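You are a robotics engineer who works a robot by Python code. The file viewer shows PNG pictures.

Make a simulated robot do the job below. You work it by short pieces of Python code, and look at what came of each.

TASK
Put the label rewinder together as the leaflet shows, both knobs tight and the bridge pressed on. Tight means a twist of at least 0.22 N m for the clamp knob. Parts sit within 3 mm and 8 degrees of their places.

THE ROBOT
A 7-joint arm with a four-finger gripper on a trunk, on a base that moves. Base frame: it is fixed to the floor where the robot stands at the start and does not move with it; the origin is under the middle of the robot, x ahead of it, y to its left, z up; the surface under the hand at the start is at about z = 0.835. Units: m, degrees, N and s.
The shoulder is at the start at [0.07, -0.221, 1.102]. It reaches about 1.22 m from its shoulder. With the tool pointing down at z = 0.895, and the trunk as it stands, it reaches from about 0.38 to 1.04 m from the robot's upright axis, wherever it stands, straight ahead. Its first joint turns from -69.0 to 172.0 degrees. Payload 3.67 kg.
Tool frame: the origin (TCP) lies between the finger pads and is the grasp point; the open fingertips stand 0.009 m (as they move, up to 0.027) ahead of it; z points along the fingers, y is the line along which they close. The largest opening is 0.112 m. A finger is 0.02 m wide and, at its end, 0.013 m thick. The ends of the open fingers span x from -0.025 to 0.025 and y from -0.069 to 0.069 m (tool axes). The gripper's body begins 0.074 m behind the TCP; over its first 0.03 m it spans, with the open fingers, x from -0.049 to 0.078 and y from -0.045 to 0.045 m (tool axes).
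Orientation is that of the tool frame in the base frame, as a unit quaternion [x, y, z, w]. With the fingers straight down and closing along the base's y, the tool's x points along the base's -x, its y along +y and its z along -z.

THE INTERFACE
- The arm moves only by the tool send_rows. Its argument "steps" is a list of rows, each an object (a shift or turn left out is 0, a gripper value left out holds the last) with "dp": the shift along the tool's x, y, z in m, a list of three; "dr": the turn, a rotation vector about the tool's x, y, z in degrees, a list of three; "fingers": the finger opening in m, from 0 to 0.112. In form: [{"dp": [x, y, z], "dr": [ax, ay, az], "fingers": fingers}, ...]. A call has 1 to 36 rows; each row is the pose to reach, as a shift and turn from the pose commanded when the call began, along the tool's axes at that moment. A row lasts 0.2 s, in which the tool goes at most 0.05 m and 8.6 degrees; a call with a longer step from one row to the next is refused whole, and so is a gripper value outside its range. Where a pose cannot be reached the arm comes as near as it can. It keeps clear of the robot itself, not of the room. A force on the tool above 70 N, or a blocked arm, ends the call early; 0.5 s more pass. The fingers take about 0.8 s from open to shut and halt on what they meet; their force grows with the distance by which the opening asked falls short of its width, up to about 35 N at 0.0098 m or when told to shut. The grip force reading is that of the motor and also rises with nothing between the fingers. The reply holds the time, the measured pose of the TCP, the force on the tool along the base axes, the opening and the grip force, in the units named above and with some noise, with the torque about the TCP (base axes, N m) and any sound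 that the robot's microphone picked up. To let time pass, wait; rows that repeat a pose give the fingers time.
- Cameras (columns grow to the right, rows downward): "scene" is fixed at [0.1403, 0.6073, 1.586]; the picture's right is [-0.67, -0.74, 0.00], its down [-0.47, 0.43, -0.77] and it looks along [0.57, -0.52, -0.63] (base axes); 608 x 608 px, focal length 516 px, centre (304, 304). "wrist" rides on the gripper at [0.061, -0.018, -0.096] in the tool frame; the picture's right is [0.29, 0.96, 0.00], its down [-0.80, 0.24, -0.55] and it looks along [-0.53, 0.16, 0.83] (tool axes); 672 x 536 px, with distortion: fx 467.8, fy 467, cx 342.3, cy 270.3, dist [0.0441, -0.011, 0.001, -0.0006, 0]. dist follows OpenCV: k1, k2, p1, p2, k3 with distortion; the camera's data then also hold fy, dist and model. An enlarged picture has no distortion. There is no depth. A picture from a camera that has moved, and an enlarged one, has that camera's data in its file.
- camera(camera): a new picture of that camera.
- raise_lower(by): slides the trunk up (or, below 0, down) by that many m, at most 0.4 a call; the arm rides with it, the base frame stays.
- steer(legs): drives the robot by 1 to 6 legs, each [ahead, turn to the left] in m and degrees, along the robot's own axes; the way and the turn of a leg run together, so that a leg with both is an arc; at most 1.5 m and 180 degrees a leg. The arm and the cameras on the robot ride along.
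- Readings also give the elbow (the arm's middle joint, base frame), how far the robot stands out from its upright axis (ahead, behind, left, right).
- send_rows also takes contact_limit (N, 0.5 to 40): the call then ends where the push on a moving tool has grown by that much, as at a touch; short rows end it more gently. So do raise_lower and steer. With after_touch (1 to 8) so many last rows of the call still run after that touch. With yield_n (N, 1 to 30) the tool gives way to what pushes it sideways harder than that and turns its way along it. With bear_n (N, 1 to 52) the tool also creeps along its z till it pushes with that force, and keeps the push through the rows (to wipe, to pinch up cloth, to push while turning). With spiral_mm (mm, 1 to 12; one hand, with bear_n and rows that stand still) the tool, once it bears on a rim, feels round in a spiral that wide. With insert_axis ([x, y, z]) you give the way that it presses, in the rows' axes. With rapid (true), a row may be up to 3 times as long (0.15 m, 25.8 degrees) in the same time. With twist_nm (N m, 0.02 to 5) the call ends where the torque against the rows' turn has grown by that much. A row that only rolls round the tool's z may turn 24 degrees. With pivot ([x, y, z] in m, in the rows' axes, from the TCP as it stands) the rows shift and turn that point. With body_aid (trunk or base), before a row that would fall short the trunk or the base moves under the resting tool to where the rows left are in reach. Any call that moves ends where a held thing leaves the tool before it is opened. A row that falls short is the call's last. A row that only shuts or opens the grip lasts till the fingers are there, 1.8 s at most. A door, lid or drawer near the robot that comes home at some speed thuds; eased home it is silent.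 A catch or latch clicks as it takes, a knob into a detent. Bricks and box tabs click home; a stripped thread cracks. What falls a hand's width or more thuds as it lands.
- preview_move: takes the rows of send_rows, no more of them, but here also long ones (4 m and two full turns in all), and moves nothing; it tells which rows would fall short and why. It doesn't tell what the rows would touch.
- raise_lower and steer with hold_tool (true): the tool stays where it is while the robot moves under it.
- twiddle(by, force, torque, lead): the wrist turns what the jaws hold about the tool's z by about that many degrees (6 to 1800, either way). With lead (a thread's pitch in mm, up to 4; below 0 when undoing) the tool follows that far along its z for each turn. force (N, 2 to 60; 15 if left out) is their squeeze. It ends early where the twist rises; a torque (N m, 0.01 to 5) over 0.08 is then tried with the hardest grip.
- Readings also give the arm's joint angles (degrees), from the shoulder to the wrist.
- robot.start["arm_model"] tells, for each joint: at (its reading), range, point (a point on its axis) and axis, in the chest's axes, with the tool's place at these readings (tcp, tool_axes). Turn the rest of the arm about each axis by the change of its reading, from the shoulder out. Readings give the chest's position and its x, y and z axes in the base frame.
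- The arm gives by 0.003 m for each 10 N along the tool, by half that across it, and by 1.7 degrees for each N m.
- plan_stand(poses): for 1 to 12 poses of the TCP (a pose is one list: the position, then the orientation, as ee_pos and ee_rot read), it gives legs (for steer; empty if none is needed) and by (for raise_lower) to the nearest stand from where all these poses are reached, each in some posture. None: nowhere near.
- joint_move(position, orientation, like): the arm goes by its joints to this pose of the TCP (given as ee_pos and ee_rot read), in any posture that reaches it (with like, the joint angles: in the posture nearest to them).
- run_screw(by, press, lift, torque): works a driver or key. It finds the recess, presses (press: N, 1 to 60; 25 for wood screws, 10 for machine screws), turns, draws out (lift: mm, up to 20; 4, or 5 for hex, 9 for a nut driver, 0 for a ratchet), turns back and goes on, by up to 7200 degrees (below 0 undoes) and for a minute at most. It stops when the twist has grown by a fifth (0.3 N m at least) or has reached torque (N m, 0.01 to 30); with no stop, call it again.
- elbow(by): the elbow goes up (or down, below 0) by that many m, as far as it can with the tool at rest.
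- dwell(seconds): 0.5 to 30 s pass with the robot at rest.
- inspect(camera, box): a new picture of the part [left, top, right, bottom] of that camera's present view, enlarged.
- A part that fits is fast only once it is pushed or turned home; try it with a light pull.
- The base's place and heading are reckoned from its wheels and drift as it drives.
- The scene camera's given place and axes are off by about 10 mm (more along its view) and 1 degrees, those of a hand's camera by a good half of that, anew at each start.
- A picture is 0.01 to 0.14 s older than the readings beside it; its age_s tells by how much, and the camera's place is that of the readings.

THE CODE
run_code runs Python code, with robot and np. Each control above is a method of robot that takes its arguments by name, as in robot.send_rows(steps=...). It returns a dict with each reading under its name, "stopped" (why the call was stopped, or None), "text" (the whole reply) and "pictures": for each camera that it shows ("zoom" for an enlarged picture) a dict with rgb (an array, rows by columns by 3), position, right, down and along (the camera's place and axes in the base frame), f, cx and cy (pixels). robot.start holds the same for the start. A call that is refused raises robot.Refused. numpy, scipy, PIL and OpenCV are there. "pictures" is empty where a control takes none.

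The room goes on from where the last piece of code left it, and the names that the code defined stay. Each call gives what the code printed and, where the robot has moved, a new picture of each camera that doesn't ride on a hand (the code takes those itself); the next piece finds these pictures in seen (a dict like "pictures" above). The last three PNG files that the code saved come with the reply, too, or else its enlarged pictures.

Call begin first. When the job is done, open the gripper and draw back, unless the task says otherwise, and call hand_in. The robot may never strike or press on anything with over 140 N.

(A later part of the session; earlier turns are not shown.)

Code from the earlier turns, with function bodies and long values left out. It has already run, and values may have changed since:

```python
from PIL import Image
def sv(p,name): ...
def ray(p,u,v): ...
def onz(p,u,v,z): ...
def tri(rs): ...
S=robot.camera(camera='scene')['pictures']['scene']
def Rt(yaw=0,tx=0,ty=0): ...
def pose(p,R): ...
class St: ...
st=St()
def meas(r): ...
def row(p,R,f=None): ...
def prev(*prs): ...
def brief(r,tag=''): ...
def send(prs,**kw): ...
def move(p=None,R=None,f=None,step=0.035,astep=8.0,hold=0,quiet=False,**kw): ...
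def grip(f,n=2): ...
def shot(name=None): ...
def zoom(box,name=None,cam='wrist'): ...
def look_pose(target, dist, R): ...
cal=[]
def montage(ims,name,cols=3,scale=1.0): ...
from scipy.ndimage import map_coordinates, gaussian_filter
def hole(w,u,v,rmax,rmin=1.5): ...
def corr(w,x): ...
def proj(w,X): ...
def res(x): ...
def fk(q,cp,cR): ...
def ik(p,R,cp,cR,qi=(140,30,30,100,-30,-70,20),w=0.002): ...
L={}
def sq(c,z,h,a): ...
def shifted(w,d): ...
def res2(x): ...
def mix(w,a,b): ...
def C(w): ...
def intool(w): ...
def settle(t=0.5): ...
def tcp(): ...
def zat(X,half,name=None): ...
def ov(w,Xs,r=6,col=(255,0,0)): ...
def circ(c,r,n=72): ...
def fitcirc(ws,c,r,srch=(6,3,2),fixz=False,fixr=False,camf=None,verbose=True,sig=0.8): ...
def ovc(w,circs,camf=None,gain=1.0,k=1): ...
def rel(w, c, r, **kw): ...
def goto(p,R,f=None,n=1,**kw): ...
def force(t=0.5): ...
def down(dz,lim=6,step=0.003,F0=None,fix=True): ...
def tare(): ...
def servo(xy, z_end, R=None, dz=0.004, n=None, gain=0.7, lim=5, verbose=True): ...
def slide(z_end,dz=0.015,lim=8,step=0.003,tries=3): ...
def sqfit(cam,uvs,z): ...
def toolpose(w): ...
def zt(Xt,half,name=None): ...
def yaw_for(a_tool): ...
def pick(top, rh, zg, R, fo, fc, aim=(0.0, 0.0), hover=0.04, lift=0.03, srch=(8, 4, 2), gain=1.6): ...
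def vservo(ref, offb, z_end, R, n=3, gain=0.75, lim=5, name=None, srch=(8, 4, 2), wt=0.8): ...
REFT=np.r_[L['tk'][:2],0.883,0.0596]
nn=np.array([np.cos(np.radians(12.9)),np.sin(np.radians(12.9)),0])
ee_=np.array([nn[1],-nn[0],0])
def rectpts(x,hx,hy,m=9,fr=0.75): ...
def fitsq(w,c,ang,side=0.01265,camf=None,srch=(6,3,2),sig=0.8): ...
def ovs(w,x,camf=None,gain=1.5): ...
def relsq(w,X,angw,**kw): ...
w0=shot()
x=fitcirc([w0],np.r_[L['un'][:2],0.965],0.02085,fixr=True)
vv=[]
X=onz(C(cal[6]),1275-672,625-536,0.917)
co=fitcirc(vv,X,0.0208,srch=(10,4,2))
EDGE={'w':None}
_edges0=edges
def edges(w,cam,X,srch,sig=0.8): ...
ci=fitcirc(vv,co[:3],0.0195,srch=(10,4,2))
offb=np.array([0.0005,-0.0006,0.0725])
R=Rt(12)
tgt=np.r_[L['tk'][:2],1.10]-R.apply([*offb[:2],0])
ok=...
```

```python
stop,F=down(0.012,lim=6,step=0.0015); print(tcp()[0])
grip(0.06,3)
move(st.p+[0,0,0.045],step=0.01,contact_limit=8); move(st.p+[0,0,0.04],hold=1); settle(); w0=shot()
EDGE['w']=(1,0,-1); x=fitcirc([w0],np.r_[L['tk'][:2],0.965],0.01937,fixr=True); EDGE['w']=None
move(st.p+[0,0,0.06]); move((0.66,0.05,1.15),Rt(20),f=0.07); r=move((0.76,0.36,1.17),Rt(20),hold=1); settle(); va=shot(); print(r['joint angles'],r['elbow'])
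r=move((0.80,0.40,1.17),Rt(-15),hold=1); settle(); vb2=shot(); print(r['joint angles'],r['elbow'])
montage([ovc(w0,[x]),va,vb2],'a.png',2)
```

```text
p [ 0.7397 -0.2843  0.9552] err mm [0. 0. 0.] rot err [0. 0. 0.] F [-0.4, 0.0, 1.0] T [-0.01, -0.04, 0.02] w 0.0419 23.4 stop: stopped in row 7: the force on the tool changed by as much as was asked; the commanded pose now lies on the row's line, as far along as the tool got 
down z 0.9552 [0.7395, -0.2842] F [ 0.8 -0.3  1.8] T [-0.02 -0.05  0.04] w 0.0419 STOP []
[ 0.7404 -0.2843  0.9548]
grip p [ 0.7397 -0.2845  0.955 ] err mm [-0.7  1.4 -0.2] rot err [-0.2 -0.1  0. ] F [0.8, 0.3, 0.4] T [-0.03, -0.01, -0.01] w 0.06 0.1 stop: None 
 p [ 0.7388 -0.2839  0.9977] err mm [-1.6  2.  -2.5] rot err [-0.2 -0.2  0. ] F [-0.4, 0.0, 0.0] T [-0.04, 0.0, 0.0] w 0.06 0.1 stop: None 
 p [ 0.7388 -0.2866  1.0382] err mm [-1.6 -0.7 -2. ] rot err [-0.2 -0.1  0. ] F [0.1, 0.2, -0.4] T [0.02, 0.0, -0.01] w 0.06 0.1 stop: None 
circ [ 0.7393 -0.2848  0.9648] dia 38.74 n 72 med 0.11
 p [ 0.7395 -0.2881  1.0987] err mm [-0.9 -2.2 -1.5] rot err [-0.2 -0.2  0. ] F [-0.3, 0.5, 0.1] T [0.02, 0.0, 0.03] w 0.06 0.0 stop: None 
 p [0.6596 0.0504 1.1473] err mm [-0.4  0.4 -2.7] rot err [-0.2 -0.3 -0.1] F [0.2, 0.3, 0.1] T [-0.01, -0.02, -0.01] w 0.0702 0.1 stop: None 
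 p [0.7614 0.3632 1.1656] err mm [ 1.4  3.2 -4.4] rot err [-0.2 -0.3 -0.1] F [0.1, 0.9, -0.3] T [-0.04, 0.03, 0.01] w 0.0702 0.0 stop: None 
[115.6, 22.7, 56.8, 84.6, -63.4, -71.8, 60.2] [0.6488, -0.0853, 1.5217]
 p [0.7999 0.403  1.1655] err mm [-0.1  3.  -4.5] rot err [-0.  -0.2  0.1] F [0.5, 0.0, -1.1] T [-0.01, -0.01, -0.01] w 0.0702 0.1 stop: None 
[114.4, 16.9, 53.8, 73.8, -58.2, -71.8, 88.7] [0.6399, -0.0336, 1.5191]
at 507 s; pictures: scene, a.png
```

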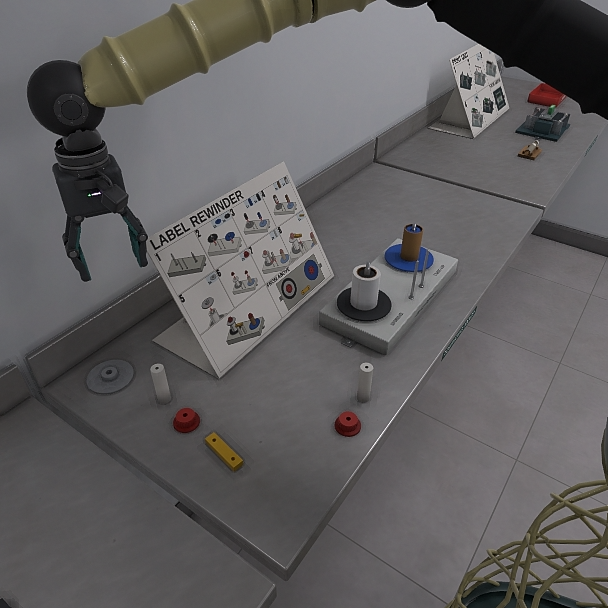

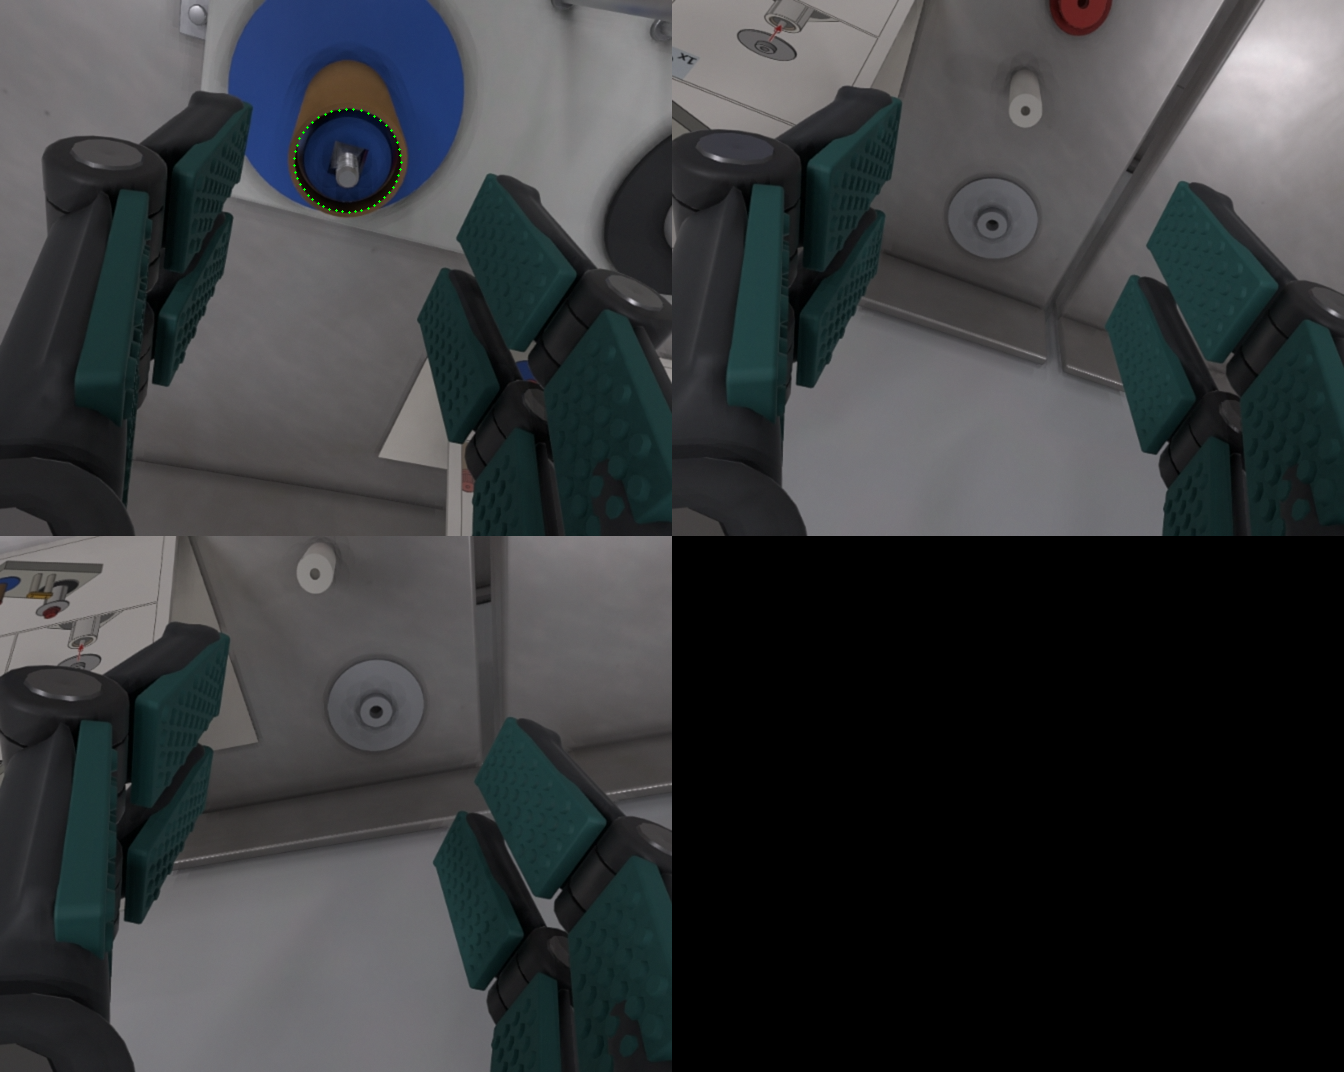

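```python
X,e=tri([ray(C(va),320,225),ray(C(vb2),376,176)]); print(X,e)
g1=fitcirc([va,vb2],[*X[:2],0.853],0.0062,fixz=True); g3=fitcirc([va,vb2],[*g1[:2],0.839],0.045,fixz=True,srch=(10,4,2)); g2=fitcirc([va,vb2],[*g1[:2],0.853],0.014,fixz=True,srch=(3,2))
bl,e=tri([ray(C(cal[0]),202,270),ray(C(cal[5]),190,324),ray(C(cal[4]),293,405),ray(C(cal[7]),219,186)]); print(bl,bl@ee_,bl@nn,e)
o,d=ray(S,143,241); TL=o+d*(bl@ee_-o@ee_)/(d@ee_); o,d=ray(S,285,163); TR=o+d*(0.315-o@ee_)/(d@ee_); print(TL,TR,TL@nn,TR@nn)
BR=np.array([0.8468,-0.1293,0.837])
board=np.array([bl+(TL-bl)*a+((BR-bl)*(1-a)+(TR-TL)*a)*b for a in np.linspace(0,1,27) for b in np.linspace(0,1,41)])
def segd(P_,a,b):
    t=np.clip((P_-a)@(b-a)/((b-a)@(b-a)),0,1); return np.linalg.norm(P_-a-t[:,None]*(b-a),axis=1).min()
def clear(r):
    p,R=meas(r); wr=p+R.apply([0,0,-0.2215]); return segd(board,wr,np.array(r['elbow'])),segd(board,wr,p)
print('now',clear(st.r))
sh=np.array([0.171,-0.156,1.325]); wr=np.array([*g1[:2],0.868+0.2215]); D=np.linalg.norm(wr-sh); u=(wr-sh)/D
a=(0.521**2-0.481**2+D*D)/(2*D); rr=np.sqrt(0.521**2-a*a); side=np.cross(u,[0,0,1]); side/=np.linalg.norm(side); up=np.cross(side,u); print(D,rr)
for ang in (-30,0,30,60,90):
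    el=sh+a*u+rr*(np.cos(np.radians(ang))*up+np.sin(np.radians(ang))*side); print(ang,el,segd(board,wr,el))
print(prev(((*g1[:2],1.15),Rt(13)),((*g1[:2],1.0),Rt(13)),((*g1[:2],0.868),Rt(13))))
zoom([20,0,320,200],'a.png',cam='scene')
```

```text
[0.9038 0.4328 0.8455] [0.0002302072418637778, 0.0002302072418635362]
circ [0.9005 0.4314 0.853 ] dia 11.96 n 144 med 0.4
circ [0.9022 0.432  0.839 ] dia 88.67 n 144 med 0.18
circ [0.9003 0.4313 0.853 ] dia 28.60 n 144 med 0.47
[0.754  0.2765 0.8374] -0.10120719645670484 0.7966718896967301 [0.00025822932713040145, 0.0007201430395320032, 0.0010313922096495266, 0.0006111246164245466]
[0.883  0.3061 1.1084] [ 0.9815 -0.0984  1.0956] 0.9290542319194958 0.9347237421278941
now (np.float64(0.3068277457591905), np.float64(0.13984270453811176))
0.9657726539453448 0.13338374481033127
-30 [0.5315 0.22   1.3142] 0.10197187949109256
0 [0.5768 0.1707 1.3315] 0.09177402308628581
30 [0.6152 0.1161 1.3142] 0.07811420365103641
60 [0.6365 0.0706 1.2669] 0.06438819038106293
90 [0.6351 0.0465 1.2022] 0.05667636337506537
every row is in reach
at 507 s; pictures: scene, a.png
```

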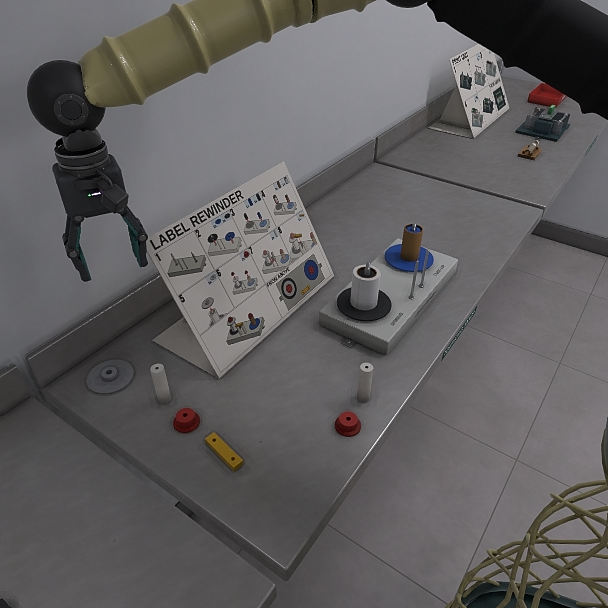

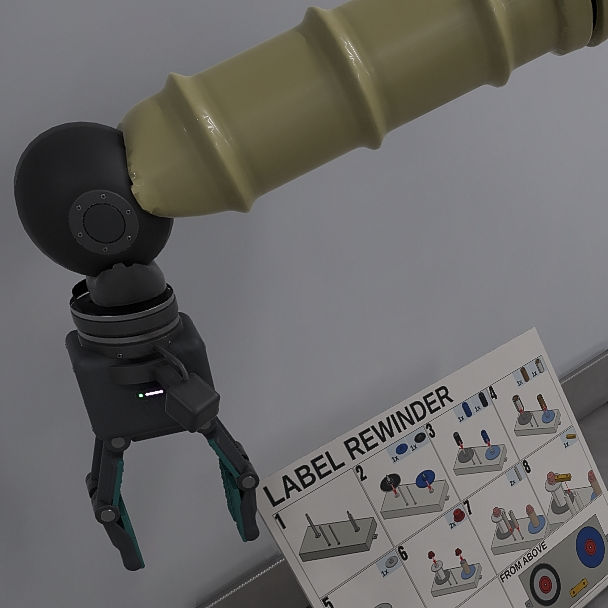

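```python
r=move((0.902,0.432,1.10),Rt(13),f=0.05,hold=1); print(clear(r),r['joint angles'],r['elbow'])
r=move((0.902,0.432,0.98),hold=1); print(clear(r),r['joint angles'],r['elbow'])
r=robot.elbow(by=0.03); st.r=r; print(clear(r),r['joint angles'],r['elbow'],r['ee_pos'],r['stopped'])
r=move((0.902,0.432,0.93),hold=1); print(clear(r),r['joint angles'],r['elbow'])
settle(); w=shot(); g1=fitcirc([w,va,vb2],[0.9015,0.432,0.85],0.0062); g3=fitcirc([w,va,vb2],[0.9015,0.432,0.839],0.0443,srch=(10,4,2))
z=zat(g1[:3],70); montage([ovc(w,[g1,g3],gain=1.3),ovc(z,[g1],gain=1.3)],'a.png',2)
```

```text
p [0.9035 0.4335 1.0972] err mm [ 1.5  1.5 -2.8] rot err [-0.4  0.1 -0. ] F [-0.3, -0.6, -0.2] T [-0.04, 0.03, -0.02] w 0.0499 0.0 stop: None 
(np.float64(0.23553824507792795), np.float64(0.12914003457261333)) [101.9, 10.2, 57.3, 48.1, -60.3, -76.7, 47.6] [0.645, 0.0406, 1.4118]
 p [0.9017 0.4335 0.9758] err mm [-0.3  1.5 -4.2] rot err [-0.3 -0.  -0. ] F [-0.6, 0.3, 0.1] T [0.05, 0.02, 0.04] w 0.0499 0.1 stop: None 
(np.float64(0.1337094921348371), np.float64(0.12956522902771891)) [93.2, 9.0, 57.4, 45.1, -64.2, -70.5, 47.4] [0.6424, 0.0564, 1.3468]
(np.float64(0.13543602440907723), np.float64(0.12971991714992953)) [92.4, 8.2, 55.3, 44.1, -62.5, -68.9, 46.7] [0.6469, 0.0597, 1.3564] [0.9014, 0.4337, 0.9759] None
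 p [0.9025 0.4327 0.9271] err mm [ 0.5  0.7 -2.9] rot err [-0.3 -0.  -0. ] F [-0.4, 0.6, 0.0] T [-0.01, 0.01, 0.01] w 0.0499 0.0 stop: None 
(np.float64(0.09986517695231678), np.float64(0.1291735190777019)) [88.8, 6.5, 53.9, 40.3, -61.8, -66.8, 45.0] [0.6356, 0.0734, 1.3256]
circ [0.9002 0.4306 0.8527] dia 12.23 n 216 med 0.23
circ [0.9008 0.4309 0.841 ] dia 87.78 n 211 med 0.38
at 514 s; pictures: scene, a.png
```

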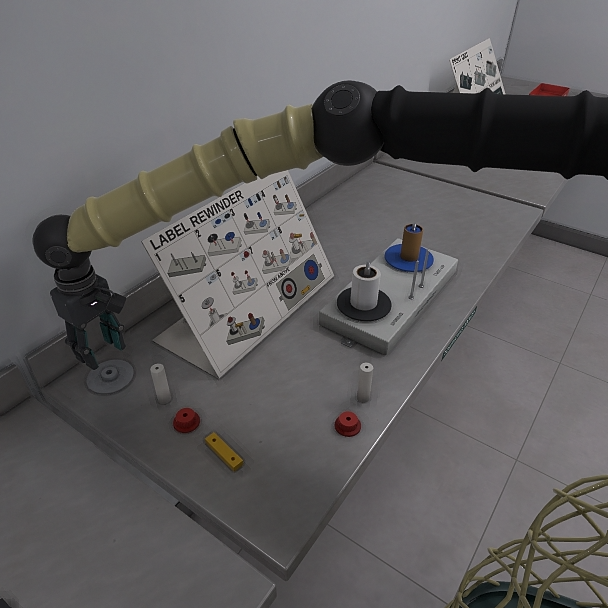

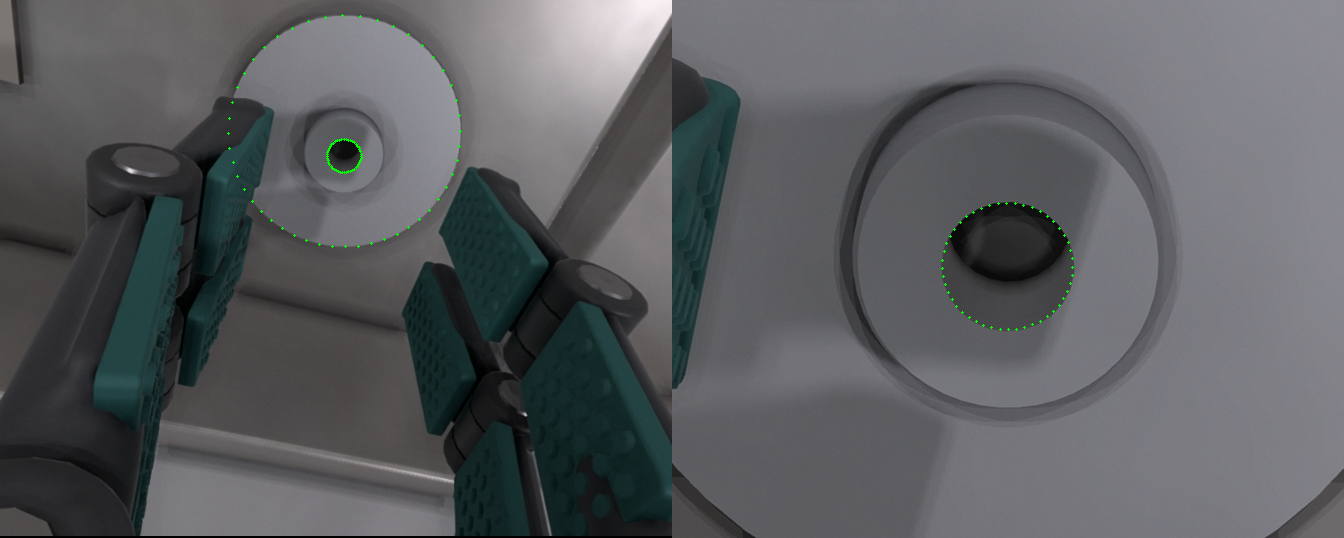

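```python
r=robot.elbow(by=0.05); st.r=r; print(clear(r),r['joint angles'],r['elbow'],r['ee_pos'],r['stopped'])
ct=rel(w,g1[:3],0.0062,fixz=True)
r=move(st.p+st.R.apply([ct[0],ct[1],0])-[0,0,0.037],f=0.044,step=0.008,hold=1,contact_limit=3); print(clear(r),r['joint angles'],r['elbow'])
settle(); w2=shot(); gg=fitcirc([w,w2],g1[:3],0.0062); gr=fitcirc([w,w2],g3[:3],0.044)
ct=rel(w2,gg[:3],gg[3],fixz=True); ct2=rel(w2,gr[:3],gr[3],fixz=True)
Image.fromarray(ovc(w2,[ct,ct2],camf=intool,gain=1.3)).save('a.png')
```

```text
(np.float64(0.1062528160925184), np.float64(0.1294668086779311)) [93.1, 3.2, 39.2, 41.1, -46.0, -62.4, 41.8] [0.6291, 0.0934, 1.3516] [0.9018, 0.4331, 0.927] None
circ [ 0.0022 -0.0016  0.0737] dia 12.28 n 72 med 0.03
 p [0.9012 0.4296 0.8877] err mm [ 1.  -0.3 -5.3] rot err [-0.3 -0.  -0. ] F [-0.4, 0.6, -0.3] T [0.04, 0.03, 0.04] w 0.044 0.0 stop: None 
(np.float64(0.08234649787401373), np.float64(0.12614492778490927)) [90.1, 2.5, 38.4, 38.6, -45.6, -61.0, 40.7] [0.6205, 0.0991, 1.3236]
circ [0.9006 0.4306 0.8515] dia 12.35 n 144 med 0.11
circ [0.9011 0.4309 0.8404] dia 87.79 n 120 med 0.39
circ [0.0003 0.0013 0.0366] dia 12.33 n 72 med 0.04
circ [-0.0002  0.0015  0.0477] dia 87.67 n 55 med 0.14
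at 517 s; pictures: scene, a.png
```

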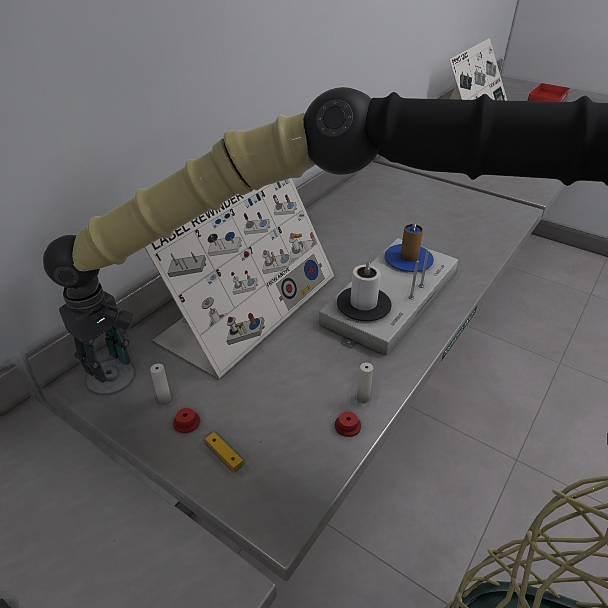

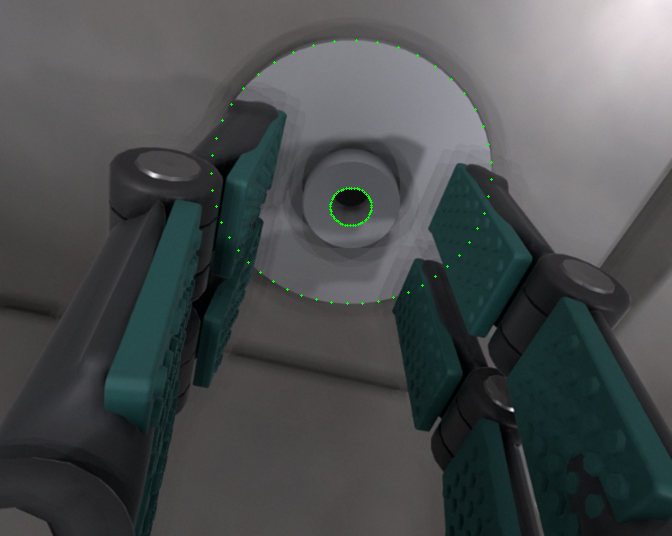

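```python
r=move(st.p+st.R.apply([0,0.0014+0.0005,0])-[0,0,0.0177],step=0.004,hold=1,contact_limit=3); print(clear(r))
settle(); w=shot(); ct2=fitcirc([w],[0,0,0.030],0.04385,camf=intool,fixr=True,srch=(10,4,2)); ct=fitcirc([w],[0,0,ct2[2]-0.011],0.00617,camf=intool,fixz=True,srch=(8,4,2))
if np.hypot(*ct[:2])<0.003 and not r['stopped']:
    for f in (0.035,0.026,0.016): send([(st.p,st.R,f)])
    grip(0.016)
    move(st.p+[0,0,0.03],step=0.008,hold=1); settle(); w=shot()
    h2=fitcirc([w],ct2[:3],0.04385,camf=intool,fixr=True,srch=(10,4,2)); h=fitcirc([w],[0,0,h2[2]-0.011],0.00617,camf=intool,fixz=True,srch=(8,4,2))
    Image.fromarray(ovc(w,[h,h2],camf=intool,gain=1.3)).save('a.png')
```

```text
p [0.9005 0.433  0.8713] err mm [ 0.7  1.2 -4. ] rot err [-0.3 -0.  -0. ] F [-1.0, 0.1, -0.2] T [0.01, -0.03, 0.05] w 0.044 0.1 stop: None 
(np.float64(0.0785680211126378), np.float64(0.13035360989183267))
circ [-0.0004 -0.0017  0.0311] dia 87.70 n 58 med 0.17
circ [ 0.0002 -0.0018  0.0201] dia 12.36 n 72 med 0.05
grip p [0.9009 0.4326 0.8724] err mm [ 1.1  0.8 -2.9] rot err [-0.4  0.1 -0. ] F [0.1, 0.4, 1.3] T [-0.03, 0.07, -0.02] w 0.0258 31.5 stop: None 
 p [0.8993 0.4322 0.9017] err mm [-0.5  0.4 -3.6] rot err [-0.4  0.1 -0. ] F [-0.5, -0.3, -0.3] T [-0.02, -0.02, -0.03] w 0.0258 31.5 stop: None 
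circ [ 0.0008 -0.0003  0.0312] dia 87.70 n 55 med 0.16
circ [-0.0005 -0.0003  0.0202] dia 15.62 n 59 med 0.6
at 523 s; pictures: scene, a.png
```

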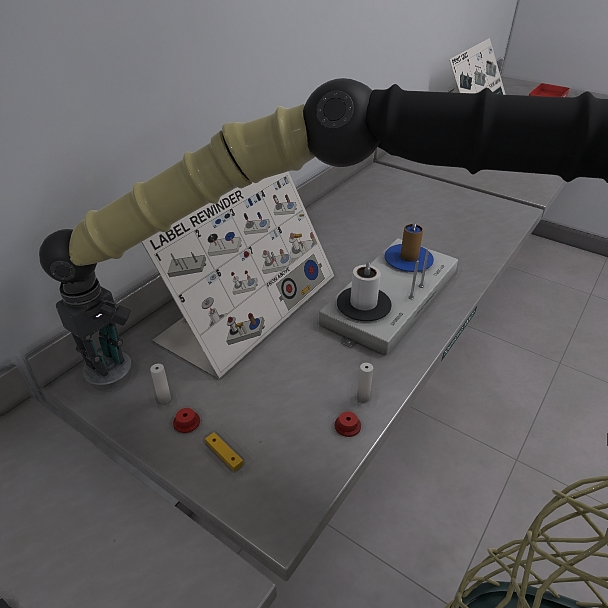

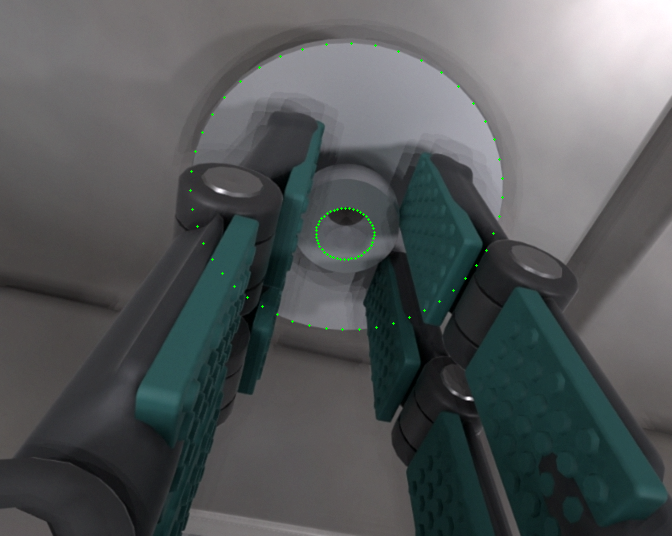

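```python
r=move((st.p[0],st.p[1],1.05)); print(clear(r))
r=move((0.72,0.39,1.07)); print(clear(r))
R=Rt(12); offb=np.array([0.0008,-0.0003,0.037]); tgt=np.r_[L['un'][:2],1.07]-R.apply([*offb[:2],0])
r=move(tgt,R); print(r['joint angles']); move(st.p-[0,0,0.02])
w=shot(); fitcirc([w],h2[:3],0.04385,camf=intool,fixr=True)
ok=False
if not servo(tgt[:2],L['un'][2]+offb[2]+0.003,R=R,gain=0.55):
    tare()
    for dz in (0.008,0.008):
        stop,F=down(dz,lim=5,step=0.002)
        if stop: break
    else: ok=True
shot('a.png'); print(ok)
```

```text
p [0.8972 0.4327 1.047 ] err mm [-2.6  0.9 -3. ] rot err [-0.3 -0.  -0. ] F [-0.2, 0.1, -0.5] T [-0.02, -0.02, 0.0] w 0.0258 31.5 stop: None 
(np.float64(0.20002139712851313), np.float64(0.12778460401621997))
 p [0.721  0.392  1.0682] err mm [ 1.   2.  -1.8] rot err [-0.3 -0.  -0. ] F [-0.3, -0.3, -0.2] T [-0.02, 0.03, -0.02] w 0.0258 31.6 stop: None 
(np.float64(0.2584496413977218), np.float64(0.16080206433823485))
 p [ 0.6913 -0.0678  1.0694] err mm [-1.3  1.6 -0.6] rot err [-0.3 -0.1 -0.1] F [-0.6, 0.0, -1.7] T [-0.02, 0.04, 0.0] w 0.0258 31.3 stop: None 
[147.7, 42.8, 2.1, 124.5, -70.0, -39.6, 58.0]
 p [ 0.6926 -0.0687  1.0485] err mm [ 0.   0.7 -1.5] rot err [-0.3 -0.1 -0.1] F [-0.5, -0.8, -0.5] T [0.01, 0.01, -0.01] w 0.0258 31.4 stop: None 
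circ [ 0.0016 -0.0006  0.0303] dia 87.70 n 58 med 0.56
  z 1.0450 err [0.23 1.22] ee err [-0.3  1.6] [-0.33 -0.15 -0.04]
  z 1.0405 err [-0.52 -0.4 ] ee err [ 0.4 -0.7] [ 0.07  0.25 -0.03]
  z 1.0370 err [2.23 1.09] ee err [2.4 1. ] [ 0.02  0.22 -0.05]
  z 1.0341 err [-0.46 -0.88] ee err [-0.3 -0.6] [ 0.09 -0.34 -0.04]
  z 1.0299 err [-1.31  1.64] ee err [-0.2  2. ] [ 0.09 -0.36 -0.07]
tare [ 0.3 -0.7 -1.2] [0.   0.   0.01]
down z 1.0223 [0.6913, -0.068] F [0.3 1.  0.6] T [-0.03 -0.01 -0.04] w 0.0258  []
down z 1.0156 [0.6922, -0.0694] F [0.1 0.3 0.3] T [-0.03  0.   -0.01] w 0.0258  []
True
at 544 s; pictures: scene, a.png
```

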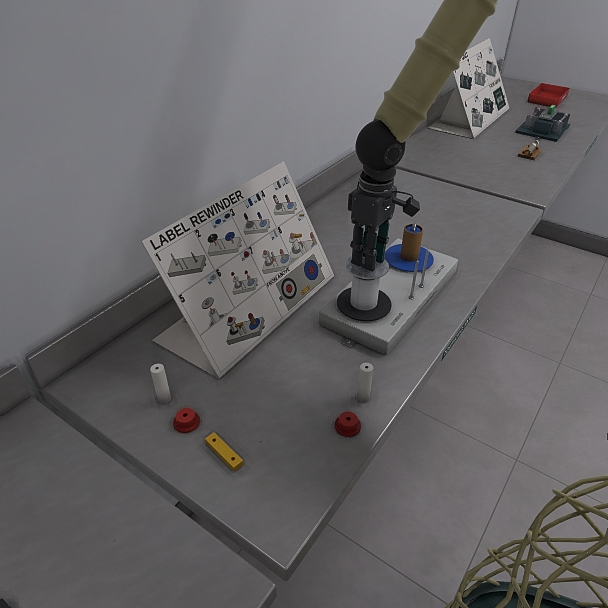

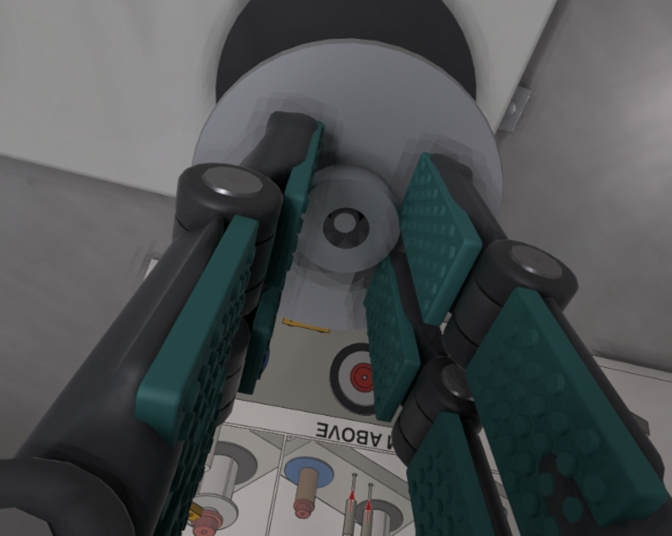

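```python
stop,F=down(0.008,lim=6,step=0.002)
if not stop: stop,F=down(0.012,lim=6,step=0.0015)
print(tcp()[0])
if st.r['ee_pos'][2]<1.005:
    grip(0.045,3)
    move(st.p+[0,0,0.035],step=0.01,contact_limit=8,hold=1); settle(); w0=shot()
    x=fitcirc([w0],np.r_[L['un'][:2],0.97],0.04385,fixr=True,srch=(10,4,2))
    z=zat(L['un']-[0,0,0.01],70); montage([ovc(w0,[x]),z],'a.png',2)
zoom([335,215,435,315],'b.png',cam='scene')
```

```text
p [ 0.6917 -0.0697  1.009 ] err mm [0. 0. 0.] rot err [0. 0. 0.] F [-1.2, -2.5, -0.6] T [-0.09, 0.02, 0.01] w 0.0258 31.3 stop: stopped in row 4: the force on the tool changed by as much as was asked; the commanded pose now lies on the row's line, as far along as the tool got 
down z 1.0091 [0.6919, -0.0698] F [-1.4 -0.7  0.9] T [-0.06  0.06 -0.01] w 0.0258 STOP []
[ 0.6923 -0.0696  1.0091]
at 546 s; pictures: scene, b.png
```

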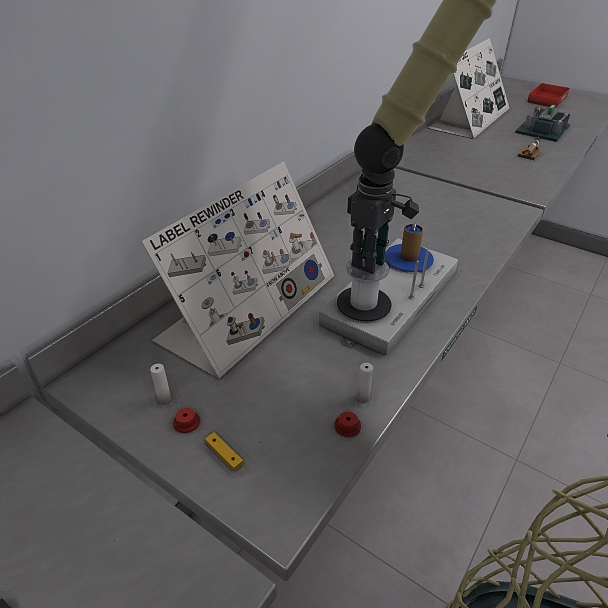

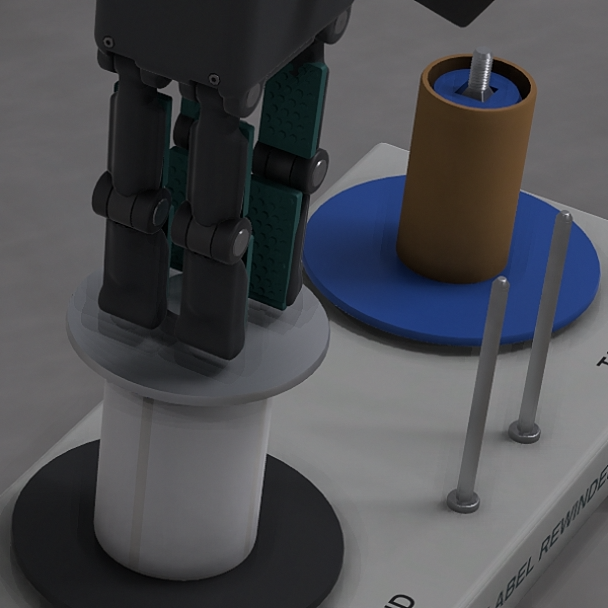

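```python
move(st.p+[-0.0004,-0.0004,0],hold=1,quiet=True)
stop,F=down(0.012,lim=7,step=0.0015); print(tcp()[0]); shot('c.png')
if st.r['ee_pos'][2]<1.005:
    grip(0.045,3)
    move(st.p+[0,0,0.035],step=0.01,contact_limit=8,hold=1); settle(); w0=shot()
    x=fitcirc([w0],np.r_[L['un'][:2],0.97],0.04385,fixr=True,srch=(10,4,2))
    z=zat(L['un']-[0,0,0.01],70); montage([ovc(w0,[x]),z],'a.png',2)
zoom([335,215,435,315],'b.png',cam='scene')
```

```text
p [ 0.6909 -0.07    1.0008] err mm [0. 0. 0.] rot err [0. 0. 0.] F [-0.3, -0.1, -1.6] T [-0.04, -0.03, 0.02] w 0.0258 31.7 stop: stopped in row 8: the force on the tool changed by as much as was asked; the commanded pose now lies on the row's line, as far along as the tool got 
down z 1.0008 [0.6909, -0.07] F [0.1 0.2 1.2] T [-0.05  0.   -0.01] w 0.0258 STOP []
[ 0.6917 -0.0701  1.0006]
grip p [ 0.6905 -0.0697  1.0005] err mm [-1.   0.7 -0.3] rot err [-0.1 -0.3 -0.1] F [0.1, -0.4, 0.5] T [-0.01, -0.02, 0.02] w 0.0453 0.1 stop: None 
 p [ 0.6918 -0.0692  1.0343] err mm [ 0.3  1.2 -1.5] rot err [-0.1 -0.3 -0.1] F [0.4, 0.0, 0.1] T [-0.02, 0.02, 0.02] w 0.0453 0.2 stop: None 
circ [ 0.6904 -0.0695  0.9704] dia 87.70 n 62 med 0.29
at 553 s; pictures: scene, c.png, a.png, b.png
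```

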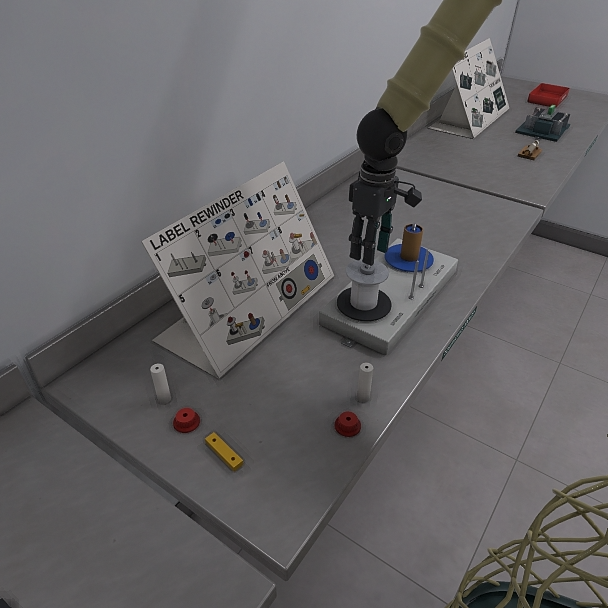

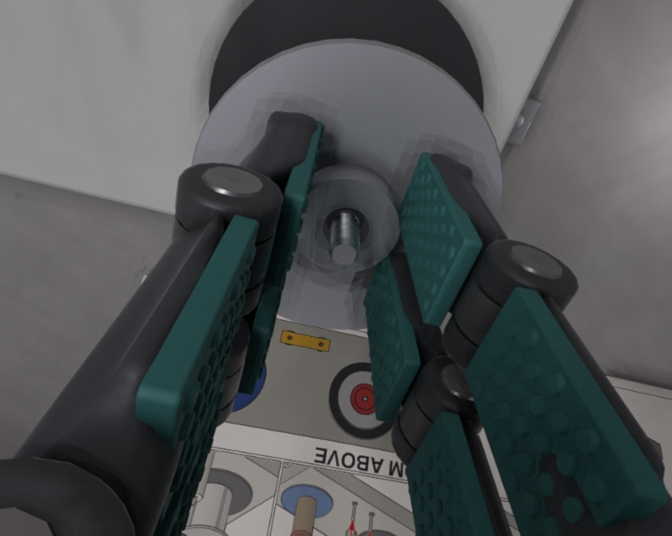

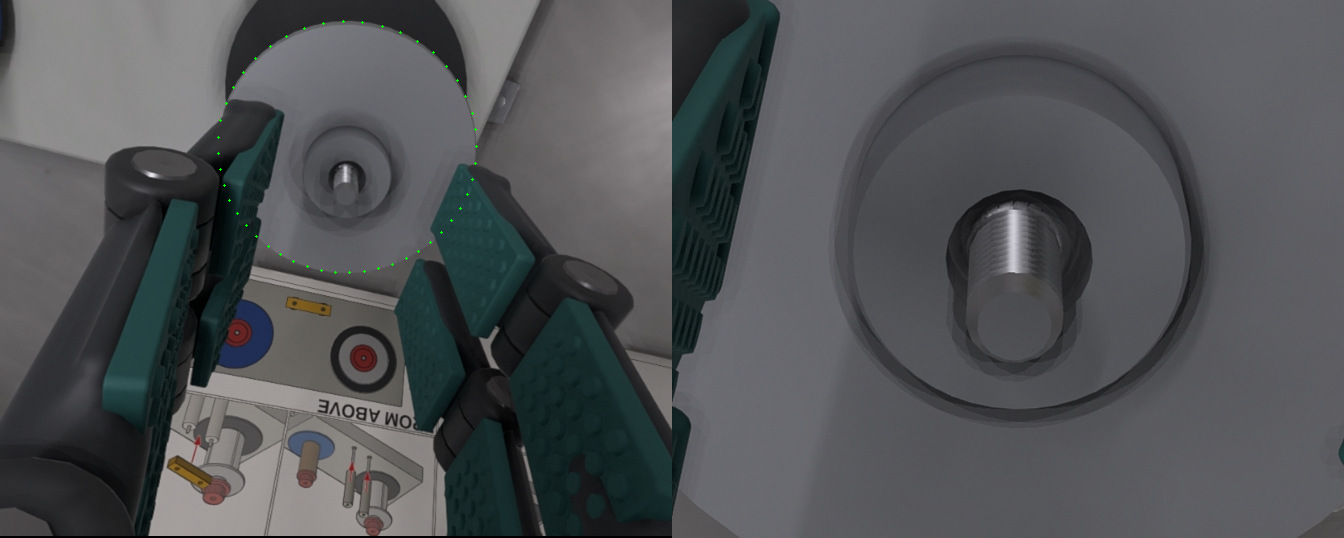

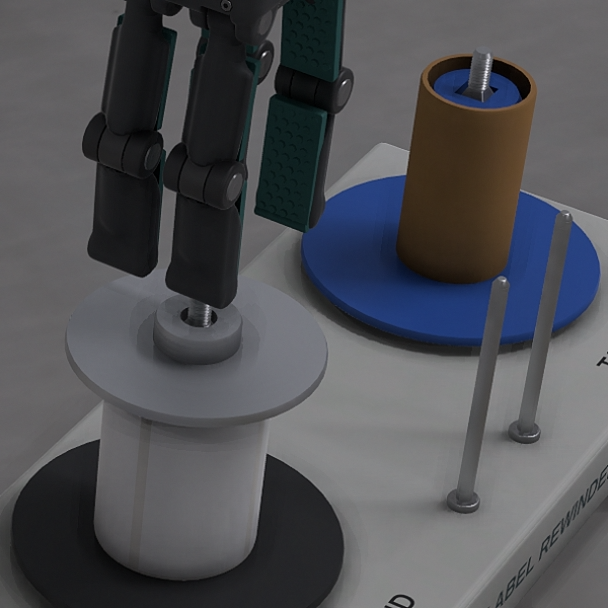

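```python
move(st.p+[0,0,0.03]); move((0.52,0.16,1.05),Rt(60),f=0.06)
vv=[]
for p,yaw in (((0.50,0.13,1.02),60),((0.51,0.16,0.98),10),((0.51,0.165,0.97),100)):
    r=move(p,Rt(yaw),hold=1); settle(); vv.append(shot()); print(r['joint angles'])
X,e=tri([ray(C(cal[3]),110,389),ray(C(cal[8]),1317-672,182)]); print(X,e)
k2=fitcirc(vv,X,0.0035,srch=(8,4,2)); z=zat(k2[:3]-[0,0,0.008],70)
montage([ovc(v,[k2],gain=1.2) for v in vv]+[ovc(z,[k2],gain=1.3)],'a.png',2)
zoom([315,350,395,445],'b.png',cam='scene')
```

```text
p [ 0.6911 -0.0691  1.0642] err mm [-0.4  1.3 -1.6] rot err [-0.1 -0.3 -0.1] F [-0.1, -0.5, -0.4] T [0.01, 0.0, 0.01] w 0.0453 0.0 stop: None 
 p [0.5206 0.1612 1.0476] err mm [ 0.6  1.2 -2.4] rot err [-0.2  0.  -0.1] F [-0.5, -0.2, -1.3] T [0.02, -0.01, 0.02] w 0.0599 0.1 stop: None 
 p [0.5033 0.129  1.0191] err mm [ 3.3 -1.  -0.9] rot err [ 0.   0.  -0.2] F [0.3, 0.0, -1.1] T [0.01, 0.0, -0.01] w 0.0599 0.0 stop: None 
[132.0, 18.2, 23.3, 134.9, -87.1, -29.2, 59.6]
 p [0.5104 0.1605 0.9777] err mm [ 0.4  0.5 -2.3] rot err [-0.3 -0.   0.1] F [-0.4, -0.2, 0.1] T [-0.03, -0.04, -0.02] w 0.0599 0.0 stop: None 
[126.6, 13.9, 23.7, 130.0, -88.8, -27.3, 112.3]
 p [0.51   0.1657 0.9667] err mm [ 0.   0.7 -3.3] rot err [-0.1 -0.1 -0. ] F [1.0, 0.1, 0.3] T [0.02, 0.02, -0.02] w 0.0599 0.0 stop: None 
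[125.2, 13.2, 24.0, 129.2, -90.3, -27.1, 24.1]
[0.5079 0.167  0.856 ] [0.0004530572782071437, 0.0004530572782070695]
circ [0.5066 0.1684 0.855 ] dia 8.53 n 216 med 0.43
at 566 s; pictures: scene, a.png, b.png
```

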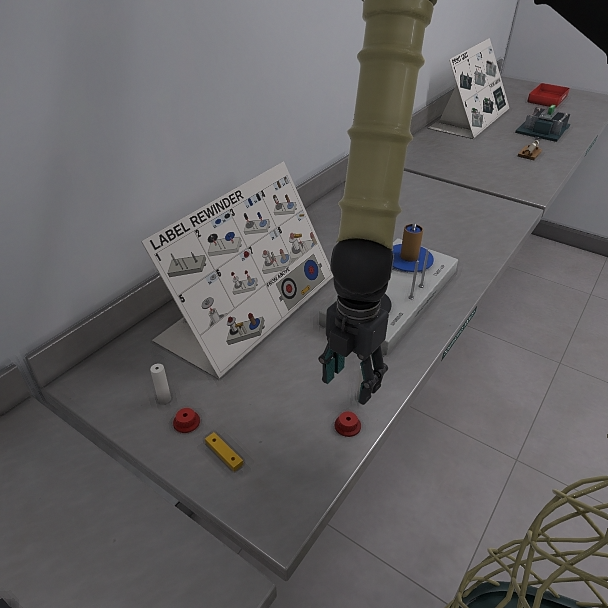

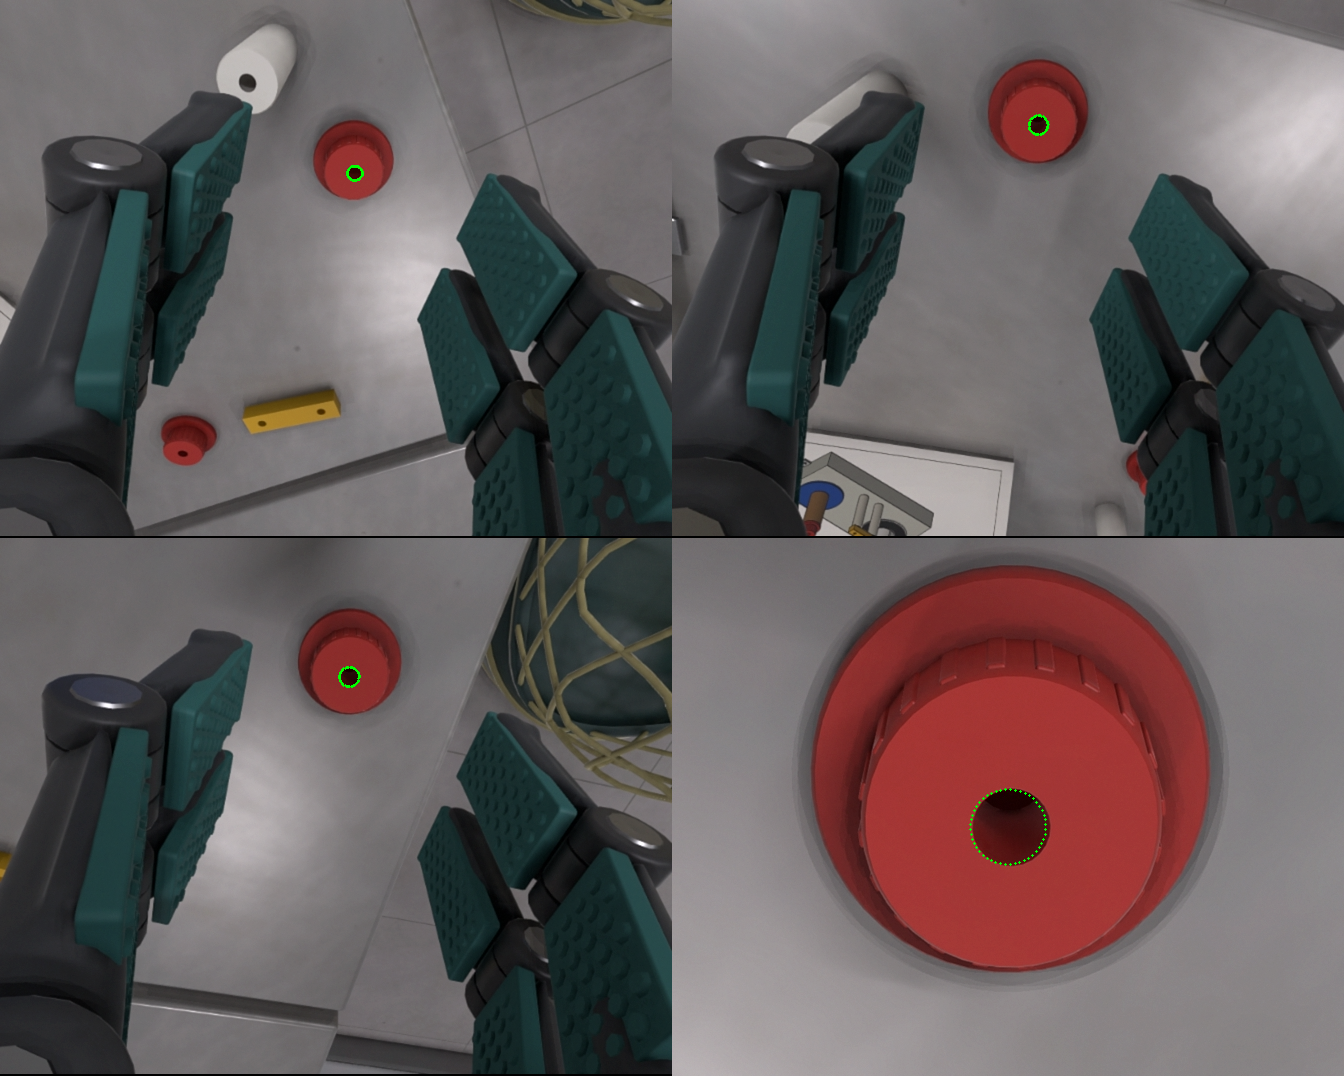

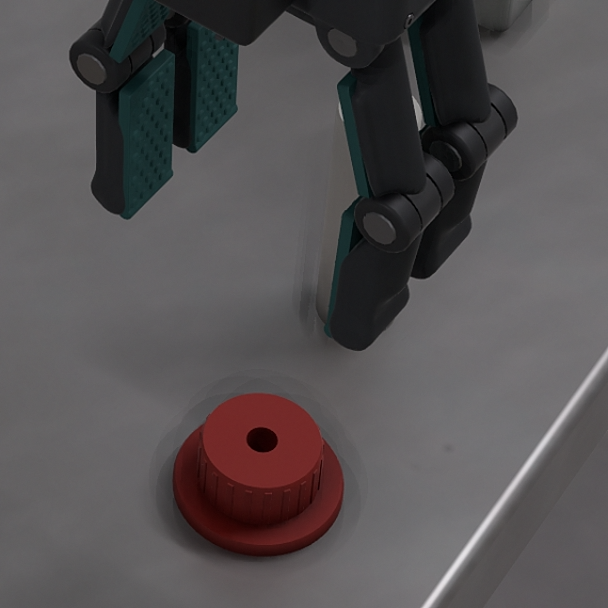

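```python
print(fitcirc(vv,[0.5066,0.1684,0.838],0.023,srch=(6,3,2)))
h=pick([0.5066,0.1684,0.8565],0.0042,0.8705,Rt(100),0.05,0.018,hover=0.035,gain=1.3,aim=(0.0003,-0.0004))
```

```text
circ [0.5067 0.1683 0.8367] dia 48.67 n 216 med 0.34
[0.5067 0.1683 0.8367 0.0243]
circ [0.0014 0.0005 0.0326] dia 8.59 n 72 med 0.02
circ [ 0.0017 -0.0009  0.0129] dia 8.54 n 72 med 0.03
circ [0.0008 0.0001 0.0129] dia 8.49 n 72 med 0.03
grip p [0.5066 0.1664 0.8709] err mm [ 0.2  0.3 -2. ] rot err [-0.1  0.1 -0. ] F [-0.5, -0.3, 0.0] T [-0.02, 0.02, -0.02] w 0.0301 31.6 stop: None 
 p [0.5073 0.1681 0.9022] err mm [ 0.9  2.  -0.7] rot err [-0.1  0.1 -0.2] F [-0.6, -0.2, -0.8] T [0.03, 0.02, 0.0] w 0.0301 32.2 stop: None 
circ [ 0.0004 -0.0003  0.0129] dia 8.51 n 72 med 0.04
at 576 s; pictures: scene, a.png
```

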